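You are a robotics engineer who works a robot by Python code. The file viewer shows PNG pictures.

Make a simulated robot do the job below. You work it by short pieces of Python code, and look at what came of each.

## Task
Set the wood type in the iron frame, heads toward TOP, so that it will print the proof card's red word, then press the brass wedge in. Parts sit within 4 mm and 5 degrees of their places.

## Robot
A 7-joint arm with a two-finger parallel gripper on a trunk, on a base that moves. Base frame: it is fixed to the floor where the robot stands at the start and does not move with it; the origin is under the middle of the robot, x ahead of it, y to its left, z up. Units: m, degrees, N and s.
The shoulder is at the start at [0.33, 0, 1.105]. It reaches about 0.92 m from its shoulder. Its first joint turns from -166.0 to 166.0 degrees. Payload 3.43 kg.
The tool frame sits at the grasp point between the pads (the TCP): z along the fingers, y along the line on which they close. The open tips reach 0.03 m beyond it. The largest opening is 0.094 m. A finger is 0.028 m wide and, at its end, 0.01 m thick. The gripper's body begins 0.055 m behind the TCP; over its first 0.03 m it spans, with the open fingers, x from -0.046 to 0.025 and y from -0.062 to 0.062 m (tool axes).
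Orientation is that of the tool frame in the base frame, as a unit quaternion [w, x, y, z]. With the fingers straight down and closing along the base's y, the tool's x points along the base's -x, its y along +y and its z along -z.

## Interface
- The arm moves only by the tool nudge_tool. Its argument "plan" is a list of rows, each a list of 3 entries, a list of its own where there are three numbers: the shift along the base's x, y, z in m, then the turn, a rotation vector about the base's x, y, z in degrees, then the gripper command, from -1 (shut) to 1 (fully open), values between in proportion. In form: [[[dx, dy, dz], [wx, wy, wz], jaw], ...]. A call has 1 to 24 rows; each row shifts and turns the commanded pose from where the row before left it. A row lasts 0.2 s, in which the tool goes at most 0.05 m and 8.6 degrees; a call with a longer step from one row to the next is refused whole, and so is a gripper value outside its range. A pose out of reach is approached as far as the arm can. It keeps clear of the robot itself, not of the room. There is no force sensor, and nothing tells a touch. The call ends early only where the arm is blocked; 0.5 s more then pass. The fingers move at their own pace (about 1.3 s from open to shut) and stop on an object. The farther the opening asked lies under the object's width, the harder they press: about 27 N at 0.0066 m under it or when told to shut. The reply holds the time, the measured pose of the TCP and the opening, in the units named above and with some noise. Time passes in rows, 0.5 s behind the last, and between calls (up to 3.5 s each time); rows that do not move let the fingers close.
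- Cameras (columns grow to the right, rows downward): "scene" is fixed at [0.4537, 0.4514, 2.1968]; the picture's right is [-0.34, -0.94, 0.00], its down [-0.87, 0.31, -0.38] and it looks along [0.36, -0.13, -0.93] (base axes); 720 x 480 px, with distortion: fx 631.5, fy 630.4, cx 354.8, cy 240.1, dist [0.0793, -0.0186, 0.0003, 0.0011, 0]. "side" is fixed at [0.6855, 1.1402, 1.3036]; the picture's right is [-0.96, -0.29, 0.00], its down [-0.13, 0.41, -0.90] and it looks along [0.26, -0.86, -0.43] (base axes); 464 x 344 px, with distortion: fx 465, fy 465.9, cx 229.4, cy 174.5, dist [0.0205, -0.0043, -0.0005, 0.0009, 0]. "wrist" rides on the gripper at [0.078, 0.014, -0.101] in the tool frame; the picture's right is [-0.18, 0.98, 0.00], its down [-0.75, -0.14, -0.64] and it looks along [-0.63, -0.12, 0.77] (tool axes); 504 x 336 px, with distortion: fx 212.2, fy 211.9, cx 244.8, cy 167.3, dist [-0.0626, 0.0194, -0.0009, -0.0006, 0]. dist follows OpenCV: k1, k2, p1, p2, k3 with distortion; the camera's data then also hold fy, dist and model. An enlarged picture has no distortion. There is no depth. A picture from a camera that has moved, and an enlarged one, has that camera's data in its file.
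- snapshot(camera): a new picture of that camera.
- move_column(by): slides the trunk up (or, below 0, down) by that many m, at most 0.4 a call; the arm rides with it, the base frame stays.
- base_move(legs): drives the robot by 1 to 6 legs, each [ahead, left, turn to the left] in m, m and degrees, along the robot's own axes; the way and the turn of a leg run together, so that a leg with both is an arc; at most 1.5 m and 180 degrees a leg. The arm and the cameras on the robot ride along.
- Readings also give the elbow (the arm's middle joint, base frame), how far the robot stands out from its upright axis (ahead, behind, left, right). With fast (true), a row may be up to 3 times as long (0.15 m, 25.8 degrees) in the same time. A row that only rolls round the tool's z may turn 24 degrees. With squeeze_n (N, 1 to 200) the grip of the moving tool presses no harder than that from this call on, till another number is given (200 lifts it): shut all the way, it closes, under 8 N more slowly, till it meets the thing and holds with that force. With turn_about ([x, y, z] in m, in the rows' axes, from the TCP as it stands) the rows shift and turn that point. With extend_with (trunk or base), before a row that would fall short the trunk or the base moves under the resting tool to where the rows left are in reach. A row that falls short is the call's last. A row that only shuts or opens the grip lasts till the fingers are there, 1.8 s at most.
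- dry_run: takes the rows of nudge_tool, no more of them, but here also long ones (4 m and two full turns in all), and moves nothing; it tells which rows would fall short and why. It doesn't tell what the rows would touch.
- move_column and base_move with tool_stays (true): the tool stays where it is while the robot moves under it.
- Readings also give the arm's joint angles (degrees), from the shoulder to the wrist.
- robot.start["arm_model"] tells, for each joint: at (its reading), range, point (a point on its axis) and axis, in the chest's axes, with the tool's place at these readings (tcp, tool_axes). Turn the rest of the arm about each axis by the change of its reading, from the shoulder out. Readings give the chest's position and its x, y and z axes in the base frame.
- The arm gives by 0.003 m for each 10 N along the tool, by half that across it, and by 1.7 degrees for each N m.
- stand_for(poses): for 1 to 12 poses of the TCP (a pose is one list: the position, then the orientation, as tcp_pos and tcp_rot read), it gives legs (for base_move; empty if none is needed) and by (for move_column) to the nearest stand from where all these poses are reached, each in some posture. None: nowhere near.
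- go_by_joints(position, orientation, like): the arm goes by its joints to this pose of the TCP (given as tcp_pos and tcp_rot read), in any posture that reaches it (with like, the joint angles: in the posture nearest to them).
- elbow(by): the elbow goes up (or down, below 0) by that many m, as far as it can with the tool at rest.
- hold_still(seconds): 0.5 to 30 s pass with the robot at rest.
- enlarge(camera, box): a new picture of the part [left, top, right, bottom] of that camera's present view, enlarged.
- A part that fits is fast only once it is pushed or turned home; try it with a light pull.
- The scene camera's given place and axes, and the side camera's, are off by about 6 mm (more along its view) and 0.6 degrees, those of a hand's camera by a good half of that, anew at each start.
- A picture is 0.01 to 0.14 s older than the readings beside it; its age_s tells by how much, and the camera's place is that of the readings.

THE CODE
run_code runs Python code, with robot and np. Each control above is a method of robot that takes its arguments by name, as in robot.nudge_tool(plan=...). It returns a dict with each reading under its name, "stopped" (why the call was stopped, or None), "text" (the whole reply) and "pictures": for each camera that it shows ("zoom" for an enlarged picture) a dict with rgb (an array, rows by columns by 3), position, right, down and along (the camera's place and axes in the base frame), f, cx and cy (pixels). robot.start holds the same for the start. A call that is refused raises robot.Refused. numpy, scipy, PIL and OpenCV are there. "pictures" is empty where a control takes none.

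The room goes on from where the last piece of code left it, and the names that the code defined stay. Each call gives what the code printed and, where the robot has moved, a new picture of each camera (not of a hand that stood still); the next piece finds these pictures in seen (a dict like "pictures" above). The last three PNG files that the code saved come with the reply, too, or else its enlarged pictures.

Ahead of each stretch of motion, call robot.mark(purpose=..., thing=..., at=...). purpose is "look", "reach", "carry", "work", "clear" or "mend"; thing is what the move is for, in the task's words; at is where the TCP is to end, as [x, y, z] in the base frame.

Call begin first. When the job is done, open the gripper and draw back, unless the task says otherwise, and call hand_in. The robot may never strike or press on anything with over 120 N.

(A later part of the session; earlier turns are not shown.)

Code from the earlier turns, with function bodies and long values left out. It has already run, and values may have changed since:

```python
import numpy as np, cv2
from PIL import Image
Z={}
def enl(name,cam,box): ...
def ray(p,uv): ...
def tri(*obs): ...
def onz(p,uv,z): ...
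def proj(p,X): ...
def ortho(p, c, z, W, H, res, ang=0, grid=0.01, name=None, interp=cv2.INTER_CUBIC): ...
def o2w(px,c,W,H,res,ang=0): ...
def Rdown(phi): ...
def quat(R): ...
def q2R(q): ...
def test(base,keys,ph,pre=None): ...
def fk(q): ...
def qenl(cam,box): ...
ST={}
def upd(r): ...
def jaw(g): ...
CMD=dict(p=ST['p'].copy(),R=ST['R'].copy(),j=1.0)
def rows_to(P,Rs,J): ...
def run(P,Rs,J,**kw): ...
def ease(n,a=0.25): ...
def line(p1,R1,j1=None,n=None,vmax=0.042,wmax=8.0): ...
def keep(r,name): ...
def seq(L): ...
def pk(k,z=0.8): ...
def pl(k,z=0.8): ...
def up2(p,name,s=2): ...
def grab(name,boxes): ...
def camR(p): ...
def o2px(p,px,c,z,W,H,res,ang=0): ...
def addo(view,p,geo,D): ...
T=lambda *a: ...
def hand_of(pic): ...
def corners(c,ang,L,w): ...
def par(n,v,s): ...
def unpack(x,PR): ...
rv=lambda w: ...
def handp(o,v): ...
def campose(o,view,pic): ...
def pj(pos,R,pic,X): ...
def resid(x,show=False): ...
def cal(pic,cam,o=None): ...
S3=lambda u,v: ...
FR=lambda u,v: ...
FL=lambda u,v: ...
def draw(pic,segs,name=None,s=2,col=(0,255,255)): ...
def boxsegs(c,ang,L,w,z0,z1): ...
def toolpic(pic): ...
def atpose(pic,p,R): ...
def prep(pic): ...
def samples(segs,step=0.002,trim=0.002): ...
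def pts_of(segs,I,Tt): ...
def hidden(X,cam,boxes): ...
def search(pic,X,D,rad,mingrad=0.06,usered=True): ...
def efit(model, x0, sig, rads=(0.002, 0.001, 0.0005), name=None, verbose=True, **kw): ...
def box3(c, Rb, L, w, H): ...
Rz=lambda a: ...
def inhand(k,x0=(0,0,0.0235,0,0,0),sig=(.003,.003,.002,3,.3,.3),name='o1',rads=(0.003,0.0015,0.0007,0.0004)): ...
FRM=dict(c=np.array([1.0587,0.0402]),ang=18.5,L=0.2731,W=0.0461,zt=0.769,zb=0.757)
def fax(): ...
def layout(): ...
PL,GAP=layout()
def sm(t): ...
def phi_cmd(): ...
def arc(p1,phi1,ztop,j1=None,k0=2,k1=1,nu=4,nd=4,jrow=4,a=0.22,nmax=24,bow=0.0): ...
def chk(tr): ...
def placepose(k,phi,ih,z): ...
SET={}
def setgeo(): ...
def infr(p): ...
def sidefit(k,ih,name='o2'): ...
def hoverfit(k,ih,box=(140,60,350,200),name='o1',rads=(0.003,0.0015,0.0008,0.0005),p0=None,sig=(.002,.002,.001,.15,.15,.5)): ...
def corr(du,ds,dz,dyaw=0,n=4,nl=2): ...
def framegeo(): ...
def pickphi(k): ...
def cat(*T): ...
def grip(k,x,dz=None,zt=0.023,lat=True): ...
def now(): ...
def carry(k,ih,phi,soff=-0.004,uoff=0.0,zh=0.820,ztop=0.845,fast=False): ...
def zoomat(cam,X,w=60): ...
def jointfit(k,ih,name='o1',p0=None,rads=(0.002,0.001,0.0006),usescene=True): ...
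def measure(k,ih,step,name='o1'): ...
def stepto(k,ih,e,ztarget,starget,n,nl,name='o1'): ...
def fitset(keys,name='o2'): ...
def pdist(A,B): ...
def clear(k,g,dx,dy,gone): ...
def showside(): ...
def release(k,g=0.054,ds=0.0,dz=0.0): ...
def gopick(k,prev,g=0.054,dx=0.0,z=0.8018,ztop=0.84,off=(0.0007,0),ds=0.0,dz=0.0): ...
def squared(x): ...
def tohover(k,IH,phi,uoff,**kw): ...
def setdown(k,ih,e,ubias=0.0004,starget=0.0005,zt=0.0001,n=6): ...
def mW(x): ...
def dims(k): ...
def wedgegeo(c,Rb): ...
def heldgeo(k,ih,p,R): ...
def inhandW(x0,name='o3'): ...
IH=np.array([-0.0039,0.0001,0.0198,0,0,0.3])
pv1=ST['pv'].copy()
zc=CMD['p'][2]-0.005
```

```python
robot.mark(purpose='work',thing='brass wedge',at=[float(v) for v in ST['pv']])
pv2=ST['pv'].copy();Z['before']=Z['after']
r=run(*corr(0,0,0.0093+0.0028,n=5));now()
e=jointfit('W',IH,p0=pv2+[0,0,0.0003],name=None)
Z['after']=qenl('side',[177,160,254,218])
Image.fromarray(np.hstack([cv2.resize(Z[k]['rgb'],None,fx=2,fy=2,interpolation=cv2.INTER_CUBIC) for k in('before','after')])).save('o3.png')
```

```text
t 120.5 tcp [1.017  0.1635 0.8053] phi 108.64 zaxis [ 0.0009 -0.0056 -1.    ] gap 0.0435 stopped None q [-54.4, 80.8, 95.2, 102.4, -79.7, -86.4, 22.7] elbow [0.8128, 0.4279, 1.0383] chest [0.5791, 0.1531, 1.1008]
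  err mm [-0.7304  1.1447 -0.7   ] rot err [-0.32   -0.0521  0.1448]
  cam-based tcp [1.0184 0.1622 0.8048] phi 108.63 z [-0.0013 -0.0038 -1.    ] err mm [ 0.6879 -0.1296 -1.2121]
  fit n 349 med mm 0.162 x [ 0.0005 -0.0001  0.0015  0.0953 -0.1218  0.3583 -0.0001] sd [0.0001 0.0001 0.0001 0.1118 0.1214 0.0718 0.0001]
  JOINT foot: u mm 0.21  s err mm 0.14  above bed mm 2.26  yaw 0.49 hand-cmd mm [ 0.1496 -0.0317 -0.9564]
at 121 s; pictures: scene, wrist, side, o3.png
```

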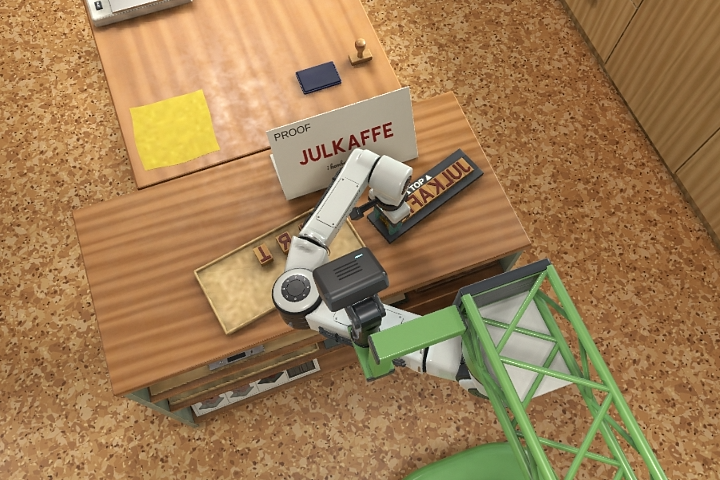

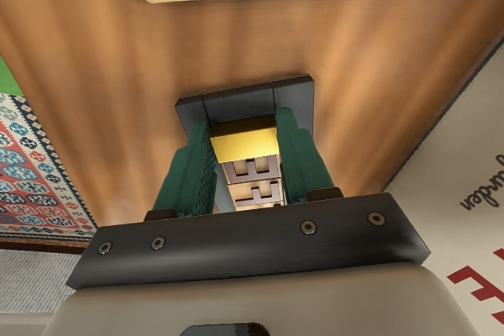

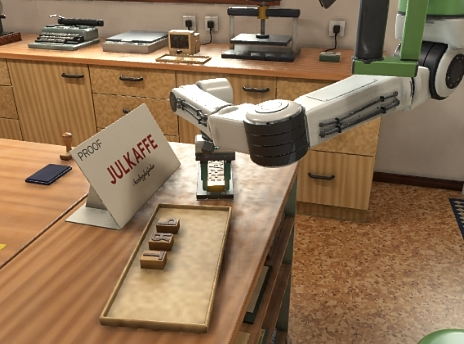

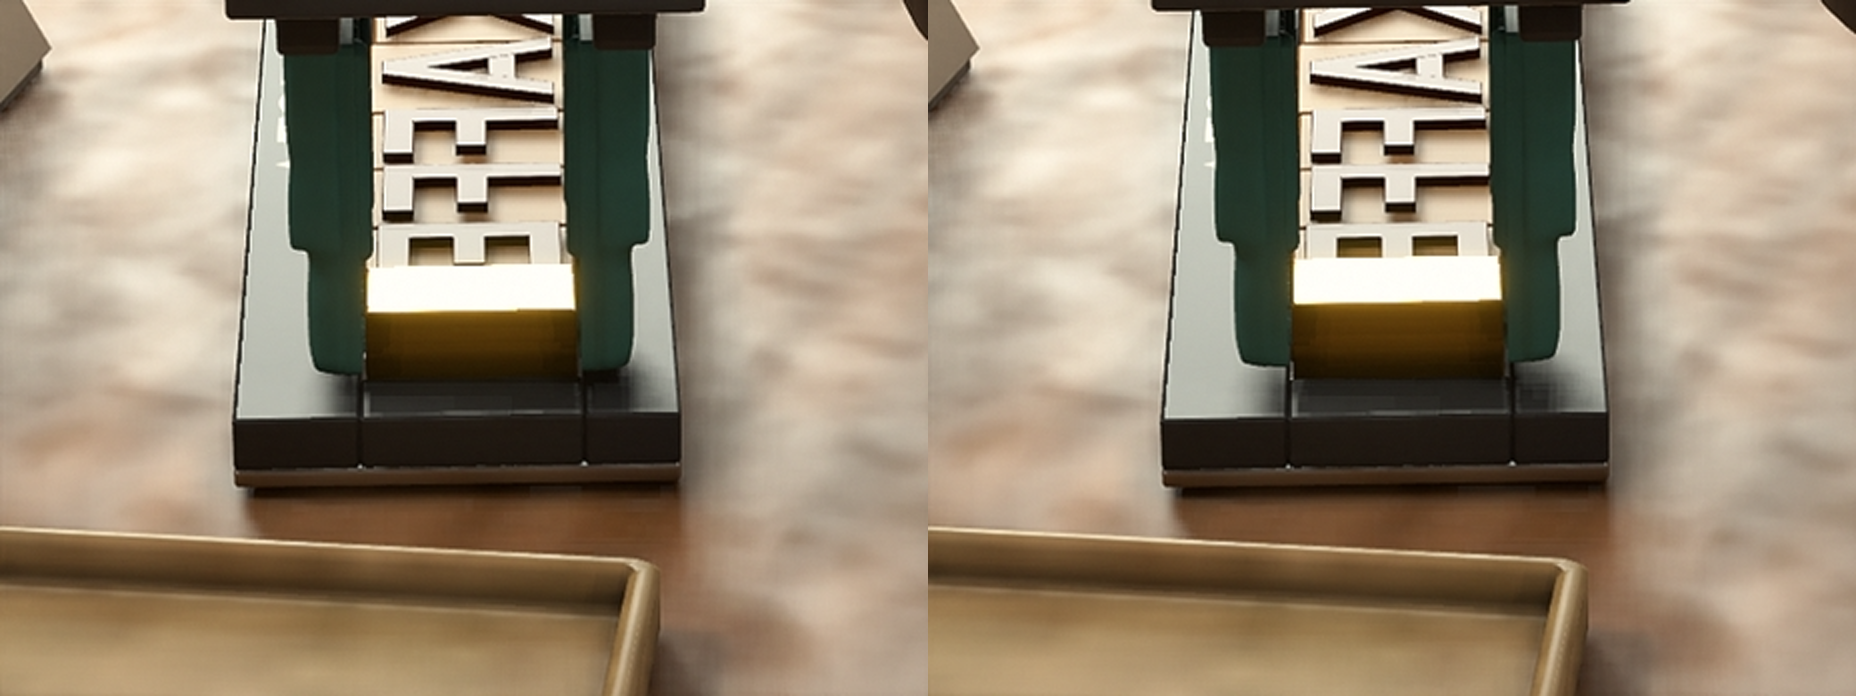

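```python
robot.mark(purpose='mend',thing='brass wedge',at=[float(v) for v in pv2])
zc=CMD['p'][2]-0.0028
def dwell(t,n): return t[0]+[t[0][-1]]*n,t[1]+[t[1][-1]]*n,t[2]+[t[2][-1]]*n
r=run(*dwell(corr(0,0,zc-0.013-CMD['p'][2],n=6),5));now()
e=jointfit('W',IH,p0=pv2,name=None)
x=inhandW(IH,'o1')
Z['after']=qenl('side',[177,160,254,218])
Image.fromarray(np.hstack([cv2.resize(Z[k]['rgb'],None,fx=2,fy=2,interpolation=cv2.INTER_CUBIC) for k in('before','after')])).save('o3.png')
```

```text
t 122.8 tcp [1.0159 0.1628 0.7979] phi 108.71 zaxis [ 0.003  -0.0095 -1.    ] gap 0.0435 stopped None q [-54.5, 80.0, 95.5, 102.2, -78.9, -86.0, 22.8] elbow [0.812, 0.4304, 1.0354] chest [0.5787, 0.1535, 1.1004]
  err mm [-1.8304  0.4447  7.7   ] rot err [-0.5466 -0.1711  0.2116]
  cam-based tcp [1.0185 0.1623 0.798 ] phi 108.64 z [ 0.0009 -0.0074 -1.    ] err mm [ 0.7297 -0.0802  7.7911]
  fit n 235 med mm 0.125 x [-0.0004  0.0015  0.0009  0.0147  0.0314 -0.0044 -0.    ] sd [0.0001 0.0001 0.0001 0.1214 0.1257 0.0804 0.0001]
  JOINT foot: u mm -0.21  s err mm -1.47  above bed mm 1.30  yaw 0.17 hand-cmd mm [-0.7193  1.6015 13.8672]
  fit n 38 med mm 0.049 x [-0.0044 -0.0002  0.0182  0.3395] sd [0.0003 0.0001 0.0005 0.2483]
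at 123 s; pictures: scene, wrist, side, o1.png, o3.png
```

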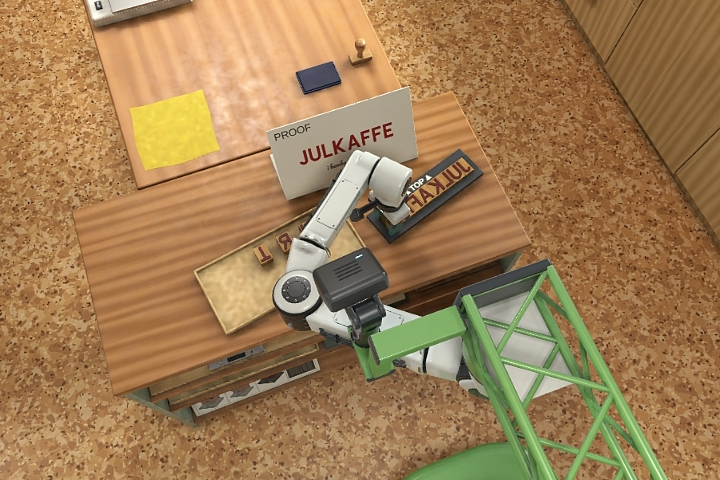

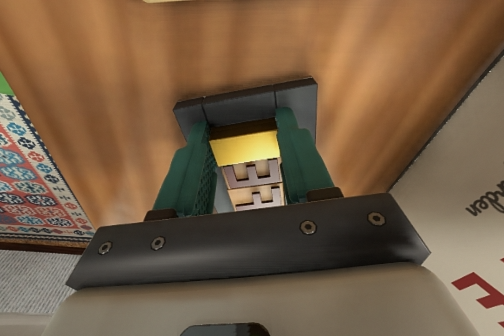

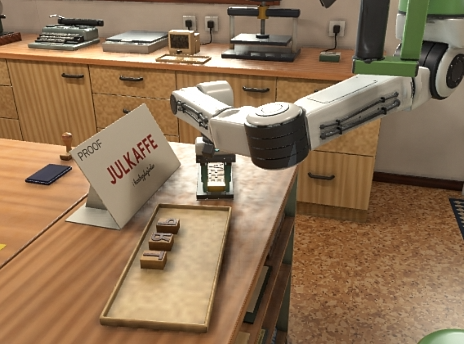

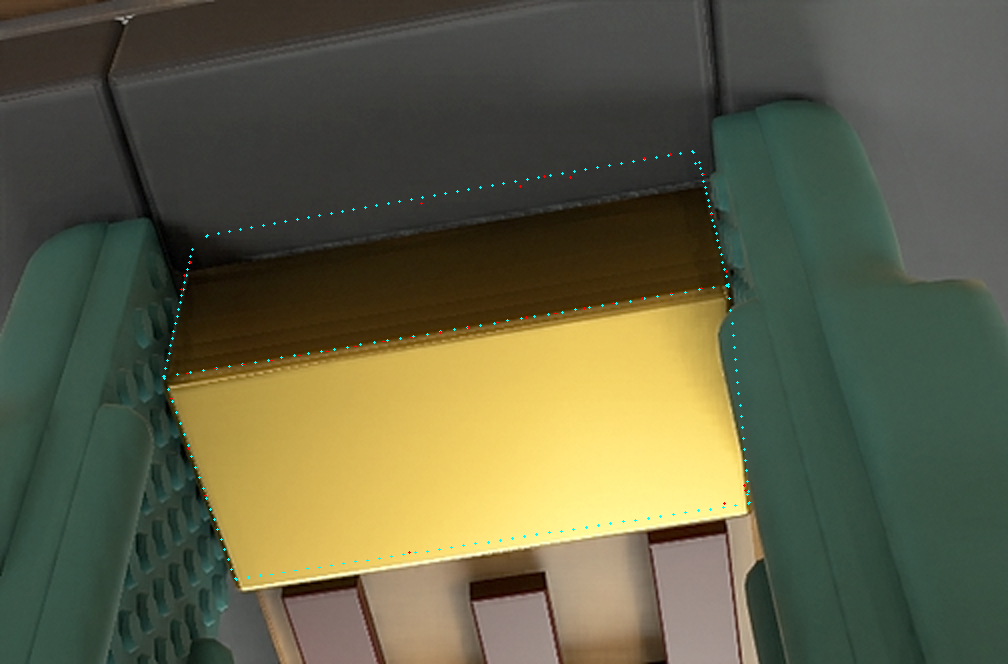

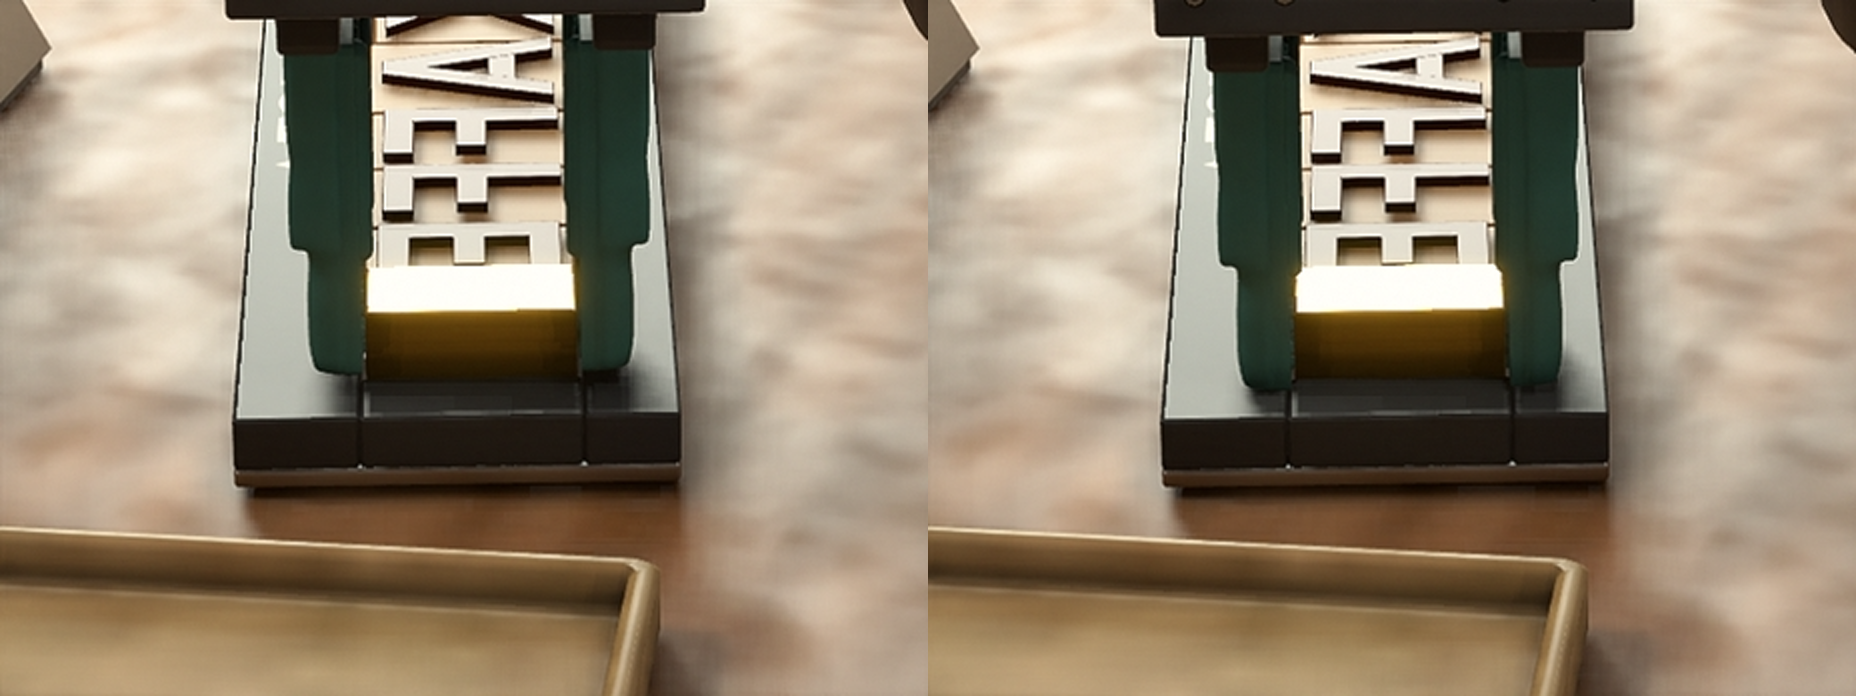

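```python
robot.mark(purpose='work',thing='brass wedge',at=[float(v) for v in pv2-[0,0,0.004]])
Z['before']=Z['after'];wb=qenl('wrist',[190,75,310,155])
r=run(*dwell(corr(0,0,0.0112,n=7),3));now()
Z['after']=qenl('side',[177,160,254,218]);wa=qenl('wrist',[190,75,310,155])
def pair(a,b,name): Image.fromarray(np.hstack([cv2.resize(k['rgb'],None,fx=2,fy=2,interpolation=cv2.INTER_CUBIC) for k in(a,b)])).save(name+'.png')
pair(Z['before'],Z['after'],'o3');pair(wb,wa,'o1')
```

```text
t 124.9 tcp [1.0177 0.1617 0.799 ] phi 108.55 zaxis [-0.0019 -0.006  -1.    ] gap 0.0435 stopped None q [-54.5, 80.1, 95.3, 102.3, -79.0, -86.4, 22.9] elbow [0.812, 0.4304, 1.0354] chest [0.5784, 0.1516, 1.1007]
  err mm [-0.0304 -0.6553 -2.4   ] rot err [-0.3459  0.1078  0.0517]
  cam-based tcp [1.0186 0.1617 0.7999] phi 108.62 z [-0.002  -0.0051 -1.    ] err mm [ 0.9088 -0.6537 -1.5239]
at 125 s; pictures: scene, wrist, side, o3.png
```

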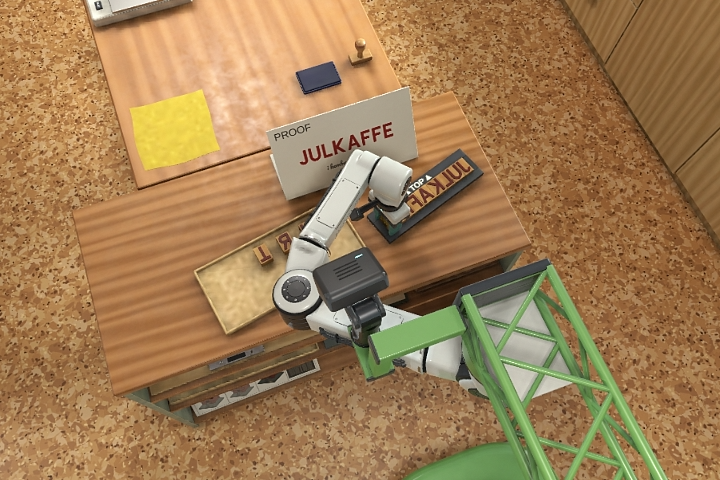

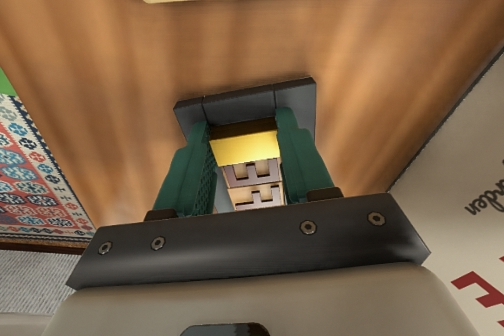

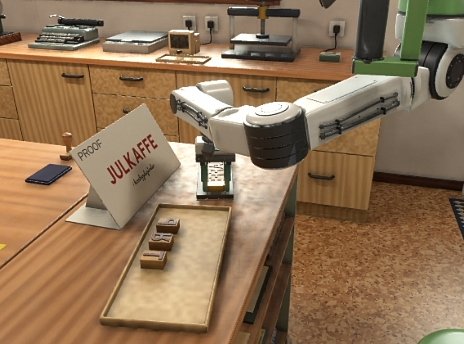

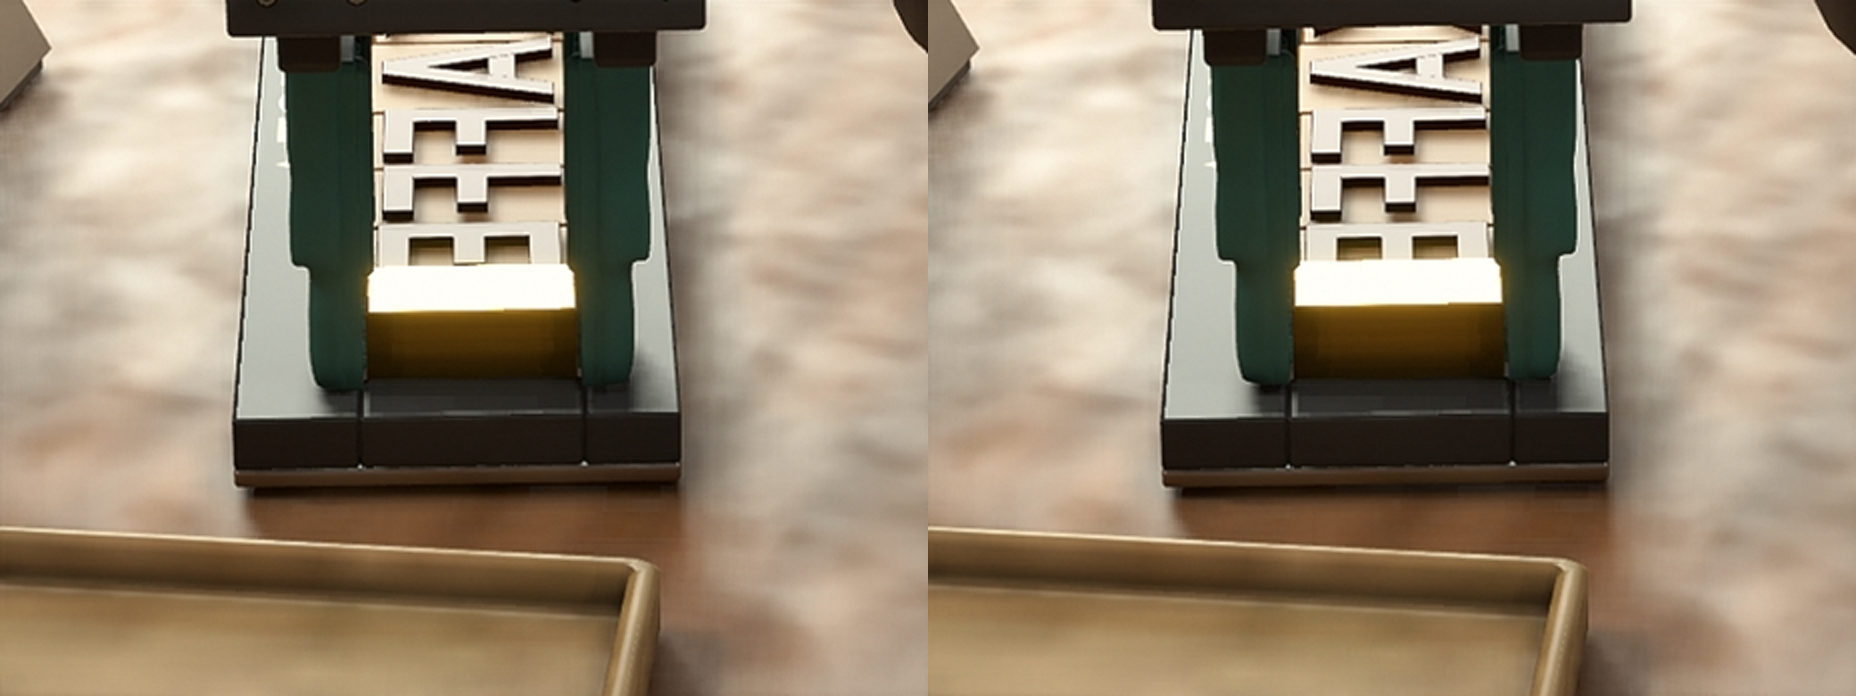

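```python
robot.mark(purpose='mend',thing='brass wedge',at=[float(v) for v in CMD['p']+[0,0,0.018]])
IH=np.array([-0.0039,0.0001,0.0156,0,0,0.3])
r=run(*corr(0,0,0.018,n=5));now()
x=inhandW(IH)
e=jointfit('W',IH,p0=CMD['p']+[0,0,-0.001],rads=(0.003,0.002,0.001,0.0006));showside()
```

```text
t 126.2 tcp [1.017  0.1632 0.8178] phi 108.55 zaxis [ 0.0005 -0.0028 -1.    ] gap 0.0435 stopped None q [-54.5, 81.4, 93.7, 102.9, -80.5, -87.9, 22.5] elbow [0.8107, 0.4275, 1.0436] chest [0.5783, 0.1516, 1.1007]
  err mm [-0.7304  0.8447 -1.6   ] rot err [-0.1599 -0.026   0.0517]
  cam-based tcp [1.0189 0.1612 0.8184] phi 108.74 z [-0.0009 -0.0042 -1.    ] err mm [ 1.1754 -1.1422 -0.9806]
  fit n 64 med mm 0.108 x [-0.0036  0.0003  0.0155  0.6248] sd [0.0004 0.0003 0.0006 0.2726]
  fit n 457 med mm 0.137 x [ 0.0002  0.0002 -0.0007  0.1816 -0.0504  0.2702  0.    ] sd [0.0001 0.0001 0.0001 0.06   0.1005 0.0553 0.0001]
  JOINT foot: u mm 0.29  s err mm -0.21  above bed mm 19.08  yaw 0.42 hand-cmd mm [ 0.1838  0.2018 -1.7251]
at 126 s; pictures: scene, wrist, side, o3.png, o1.png, o1b.png
```

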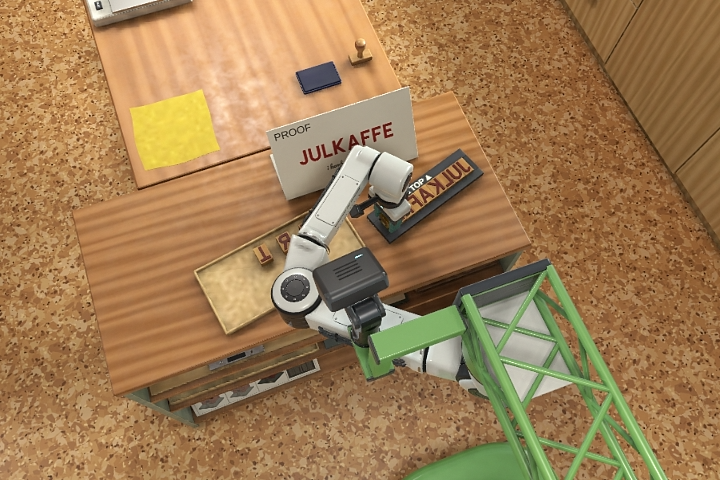

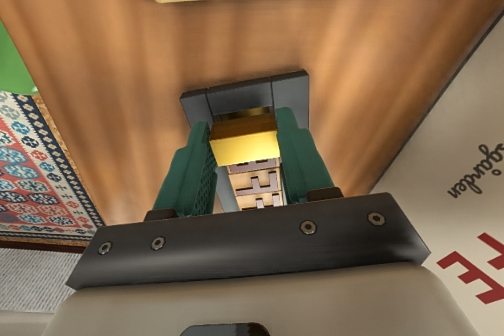

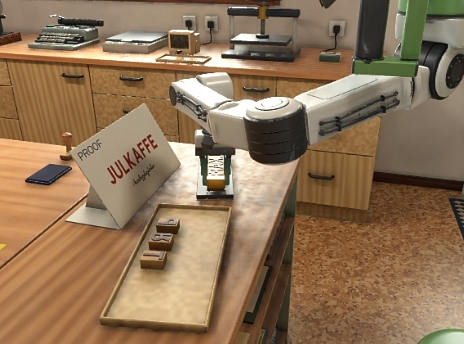

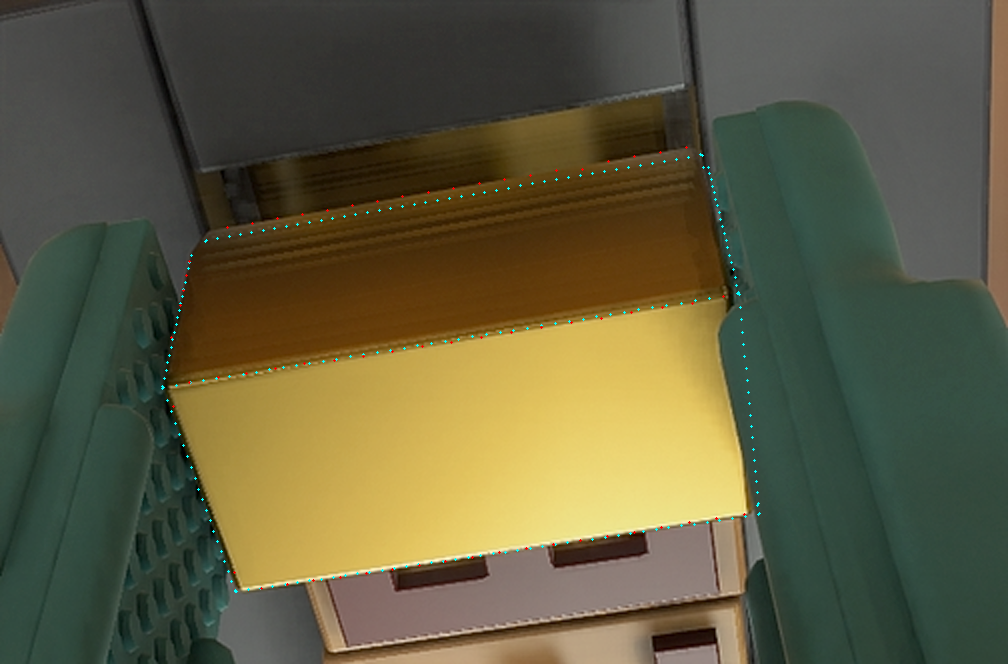

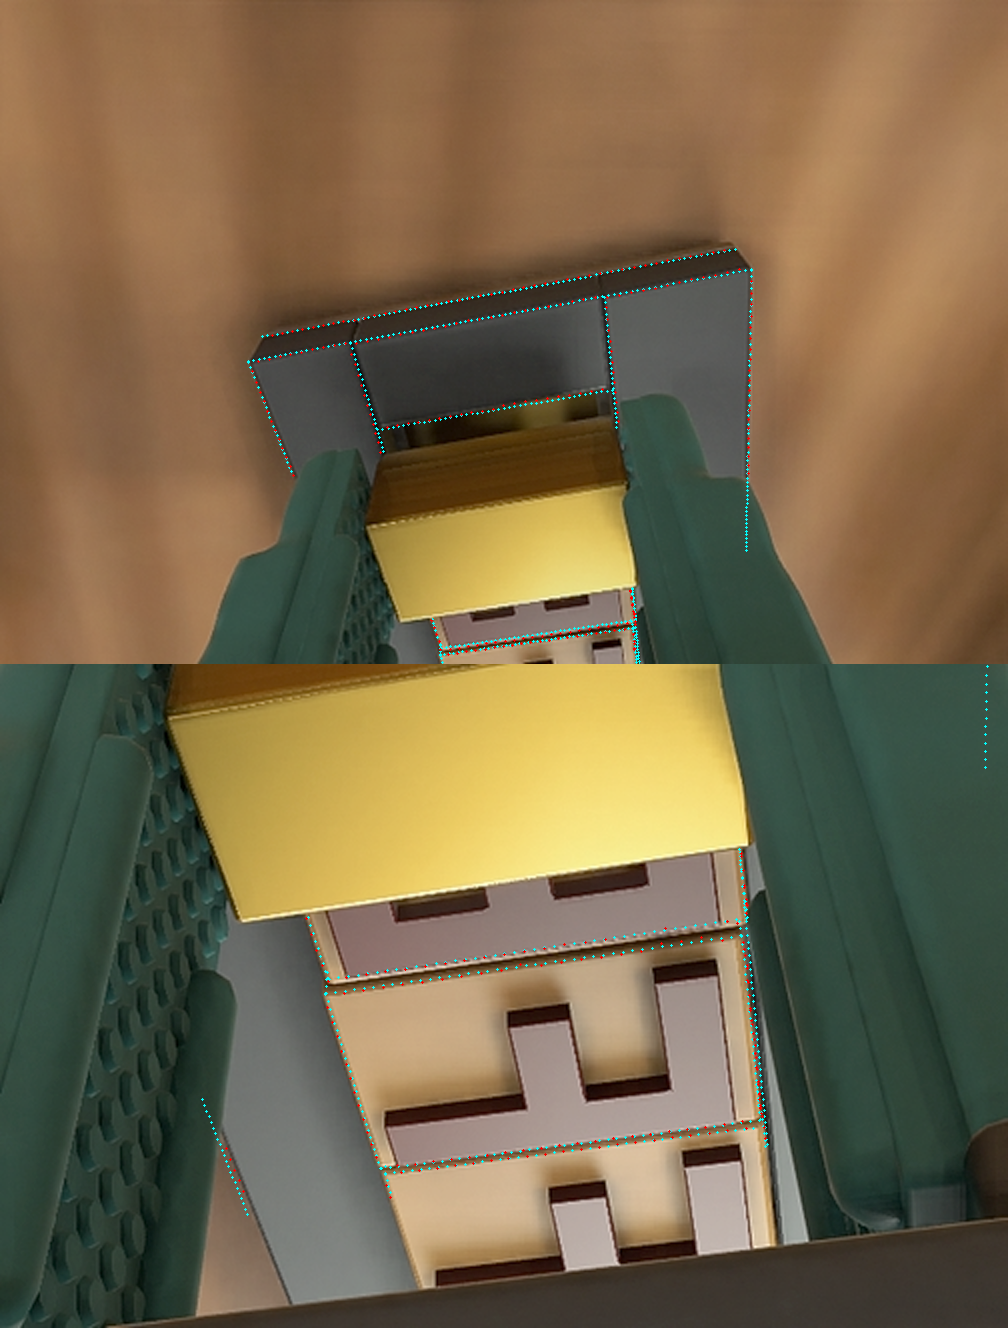

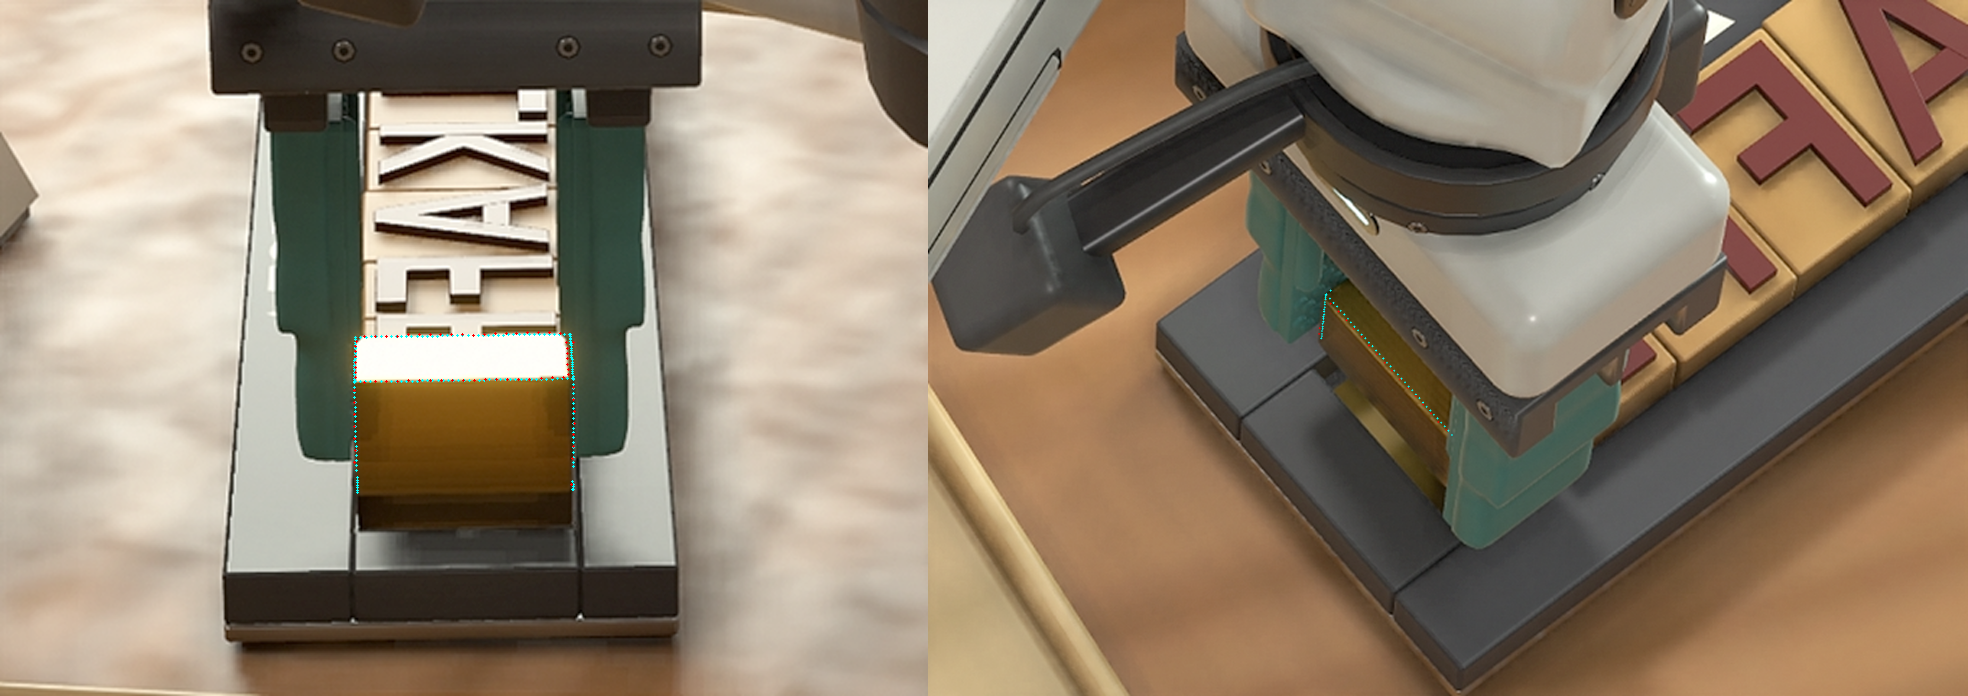

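```python
robot.mark(purpose='carry',thing='brass wedge',at=[float(v) for v in CMD['p']-[0,0,0.0205]])
t=corr(-0.0002,0.0001,-0.0207,n=6)
r=run(t[0]+[t[0][-1]],t[1]+[t[1][-1]],t[2]+[jaw(0.053)]);now()
Z['after']=qenl('side',[177,160,254,218]);pair(Z['before'],Z['after'],'o3')
up2(qenl('wrist',[170,75,330,182]),'o1')
```

```text
t 128.4 tcp [1.0167 0.1624 0.7982] phi 108.55 zaxis [ 0.  0. -1.] gap 0.0526 stopped None q [-54.3, 79.8, 95.7, 102.2, -78.5, -86.3, 22.7] elbow [0.8136, 0.4275, 1.0372] chest [0.578, 0.1534, 1.1027]
  err mm [-0.8725  0.203  -0.5   ] rot err [0.     0.     0.0517]
  cam-based tcp [1.0182 0.1601 0.7982] phi 108.60 z [-0.0008 -0.0012 -1.    ] err mm [ 0.6466 -2.1155 -0.5116]
at 128 s; pictures: scene, wrist, side, o3.png, o1.png
```

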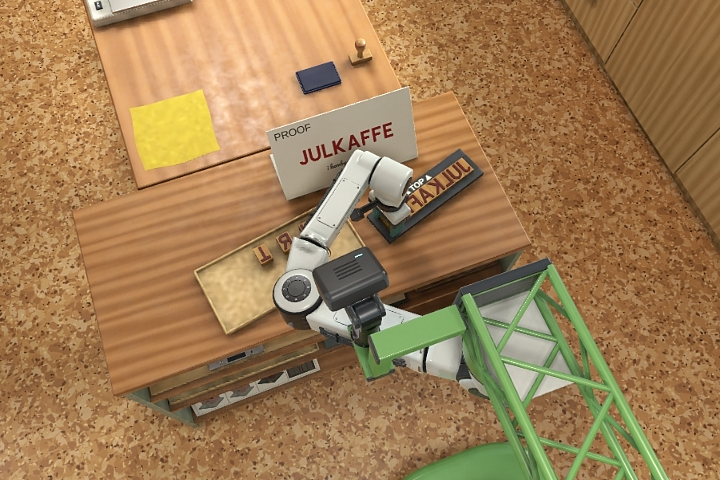

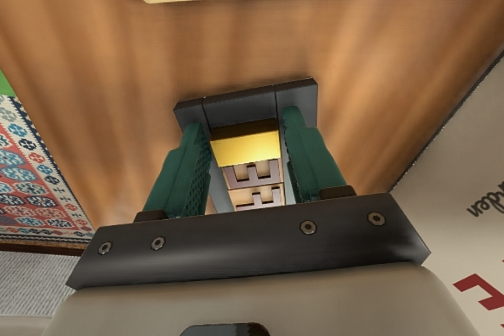

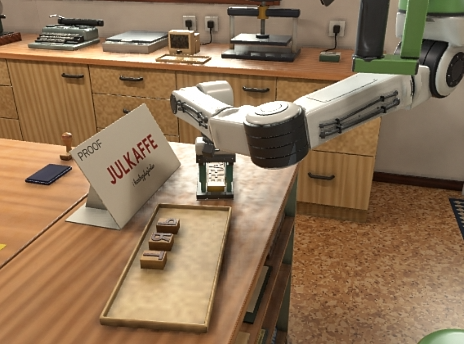

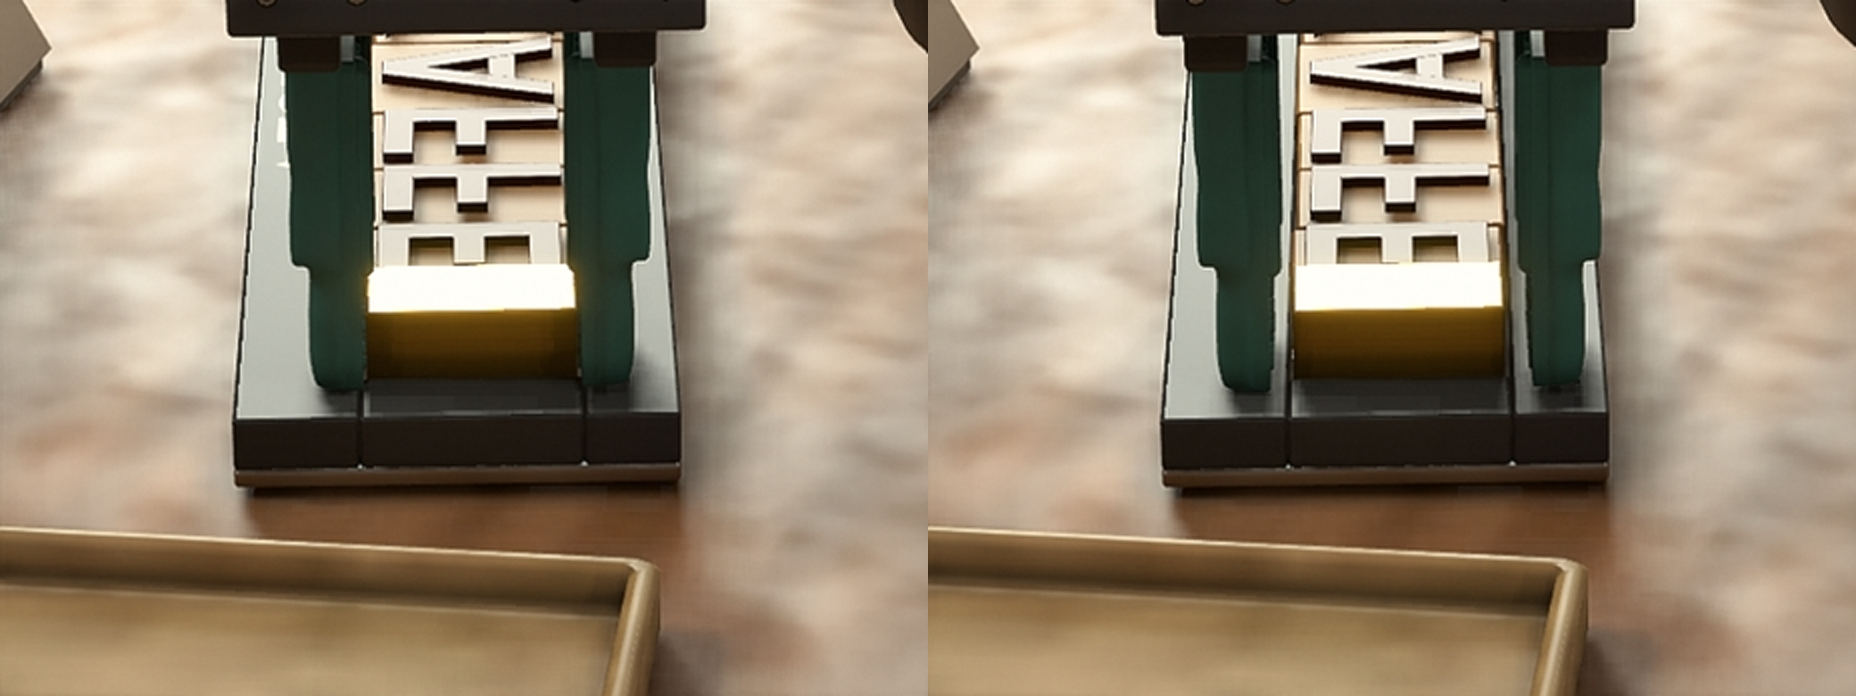

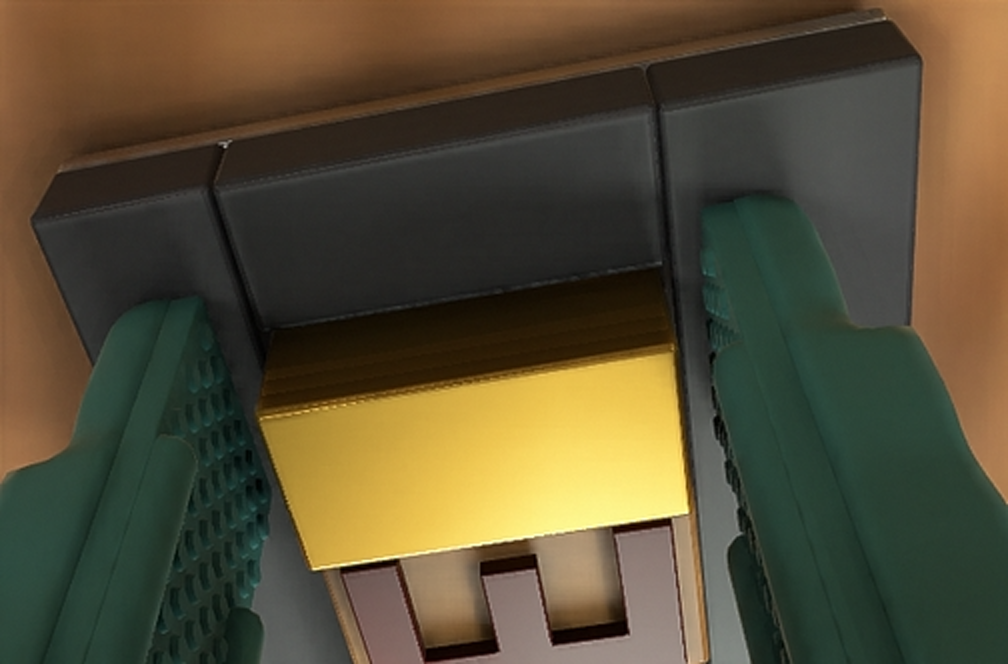

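```python
fu,fr=fax();p0=CMD['p'].copy();R=CMD['R'];zc=p0[2]+0.0137
pa=p0+np.r_[fr*0.0038,0.021]
robot.mark(purpose='work',thing='brass wedge',at=[float(pa[0]),float(pa[1]),float(zc)])
P=[p0+np.r_[(pa-p0)[:2]*a,0.021*b] for a,b in zip(sm((np.arange(1,5)-1)/3),sm(np.arange(1,5)/4))];J=[CMD['j']]*4
P+=[pa];J+=[jaw(0.006)]
P+=[np.r_[pa[:2],pa[2]+(zc-0.018-pa[2])*a] for a in sm(np.arange(1,10)/9)];P+=[P[-1]]*4;J+=[jaw(0.006)]*13
Z['before']=Z['after']
r=run(P,[R]*len(P),J);now()
Z['after']=qenl('side',[177,160,254,218]);pair(Z['before'],Z['after'],'o3')
up2(qenl('wrist',[170,75,330,182]),'o1')
```

```text
t 133.2 tcp [1.0187 0.1572 0.8141] phi 108.55 zaxis [ 0.0005 -0.0028 -1.    ] gap 0.0055 stopped None q [-53.8, 80.4, 93.9, 102.3, -79.4, -87.9, 22.4] elbow [0.8161, 0.4243, 1.0405] chest [0.578, 0.1525, 1.1031]
  err mm [-0.0782 -1.3934 19.7   ] rot err [-0.1599 -0.026   0.0517]
  cam-based tcp [1.0194 0.158  0.8134] phi 108.58 z [-0.0017 -0.0017 -1.    ] err mm [ 0.6225 -0.5625 19.0144]
at 133 s; pictures: scene, wrist, side, o3.png, o1.png
```

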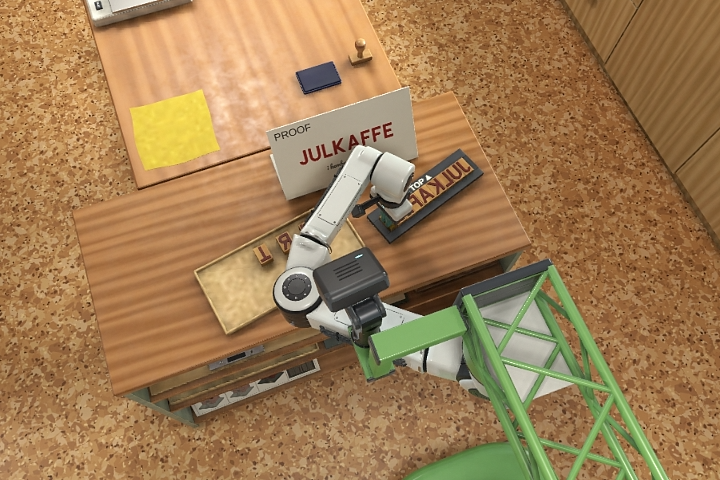

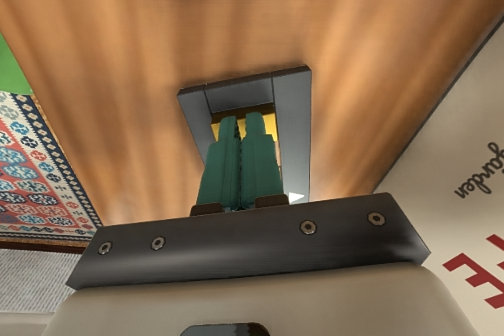

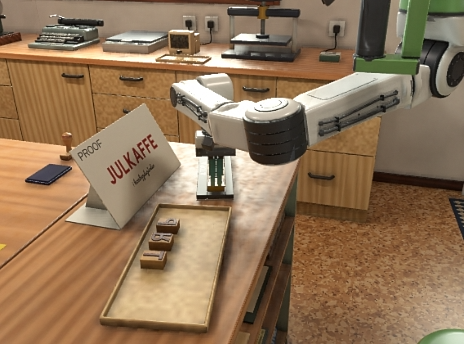

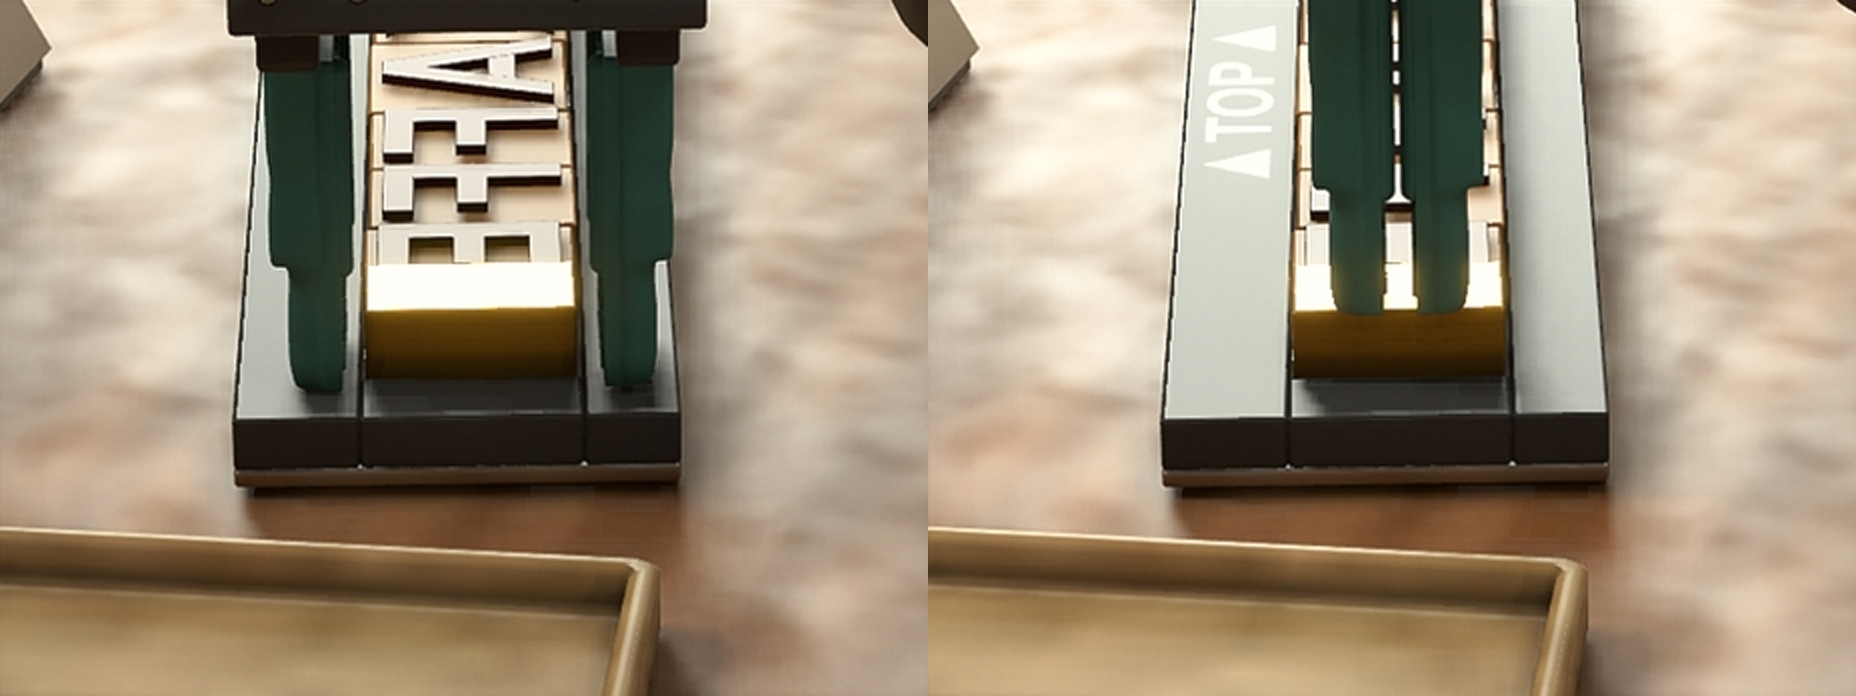

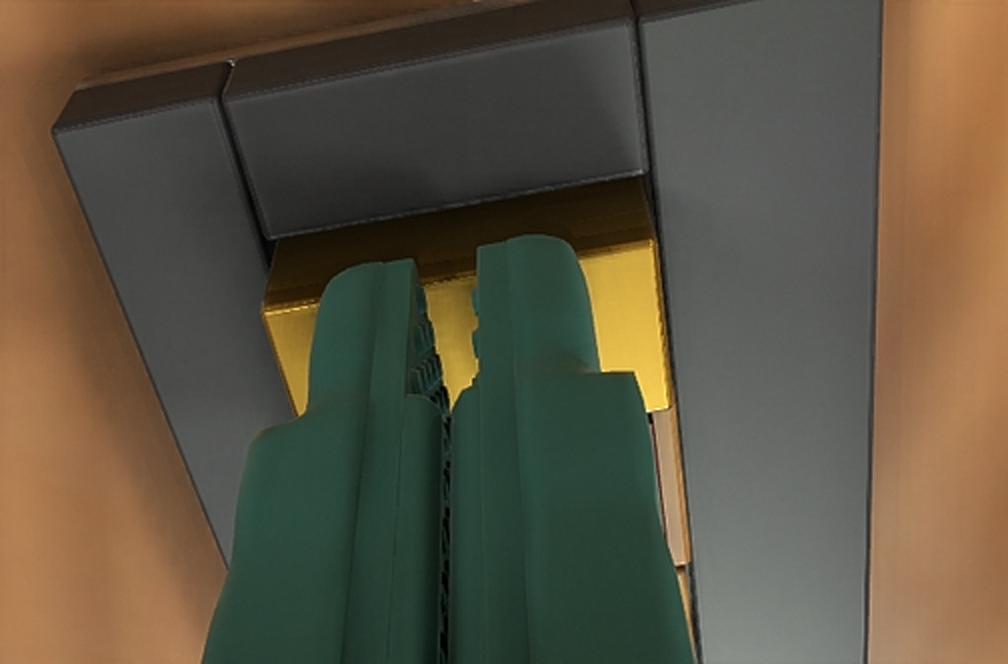

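```python
p0=CMD['p'].copy();R=CMD['R'];p1=np.array([0.935,0.27,0.868]);n=14;i=np.arange(1,n+1)
h=sm((i-6)/(n-6));v=sm(i/10)
P=[np.r_[p0[:2]+(p1-p0)[:2]*a,p0[2]+(p1[2]-p0[2])*b] for a,b in zip(h,v)];J=[CMD['j'] if k<6 else 1.0 for k in i]
t=robot.dry_run(plan=rows_to(P,[R]*n,J))['text'];print(t);assert 'every row' in t
robot.mark(purpose='clear',thing='brass wedge',at=[float(x) for x in p1])
r=run(P,[R]*n,J)
SET['W']=(0,PL['W'],0)
fitset(['J','U','L','K'],None);fitset(['A','F1','F2','E','W'],'o2')
fin=cal(qenl('scene',[358,145,493,245]),'scene')
im=ortho(fin,FRM['c'],0.778,1400,500,0.00025,ang=FRM['ang'],grid=0)
Image.fromarray(np.vstack([im,im[:,::-1]])).save('o1.png')
up2(qenl('side',[170,135,265,206]),'o3')
```

```text
every row is in reach
t 136.5 tcp [0.9327 0.2721 0.8667] phi 108.39 zaxis [ 0.0021 -0.004  -1.    ] gap 0.0941 stopped None q [-77.0, 81.6, 88.7, 117.0, -82.8, -94.4, 31.8] elbow [0.6888, 0.5, 1.0557] chest [0.5787, 0.1532, 1.103]
  err mm [-2.3  2.1 -1.3] rot err [-0.2269 -0.1191 -0.1082]
   J u 0.05  s err 0.74  yaw -0.31
   U u -0.03  s err 0.20  yaw 0.15
   L u 0.10  s err 0.23  yaw 0.09
   K u 0.28  s err 0.71  yaw -0.93
   A u 0.82  s err 1.21  yaw 0.08
   F1 u 0.21  s err 1.04  yaw 0.03
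   F2 u -0.13  s err 0.88  yaw 0.20
   E u 0.38  s err -0.32  yaw 0.62
   W u 0.00  s err 0.00  yaw 0.00
   J u 0.05  s err 0.74  yaw -0.31
   U u -0.03  s err 0.20  yaw 0.15
   L u 0.10  s err 0.23  yaw 0.09
   K u 0.28  s err 0.71  yaw -0.93
   A u 0.85  s err 1.20  yaw 0.09
   F1 u 0.24  s err 1.03  yaw 0.01
   F2 u -0.14  s err 0.93  yaw 0.23
   E u 0.72  s err -1.12  yaw 0.53
   W u 0.33  s err -0.18  yaw 0.14
at 136 s; pictures: scene, wrist, side, o2.png, o1.png, o3.png
```

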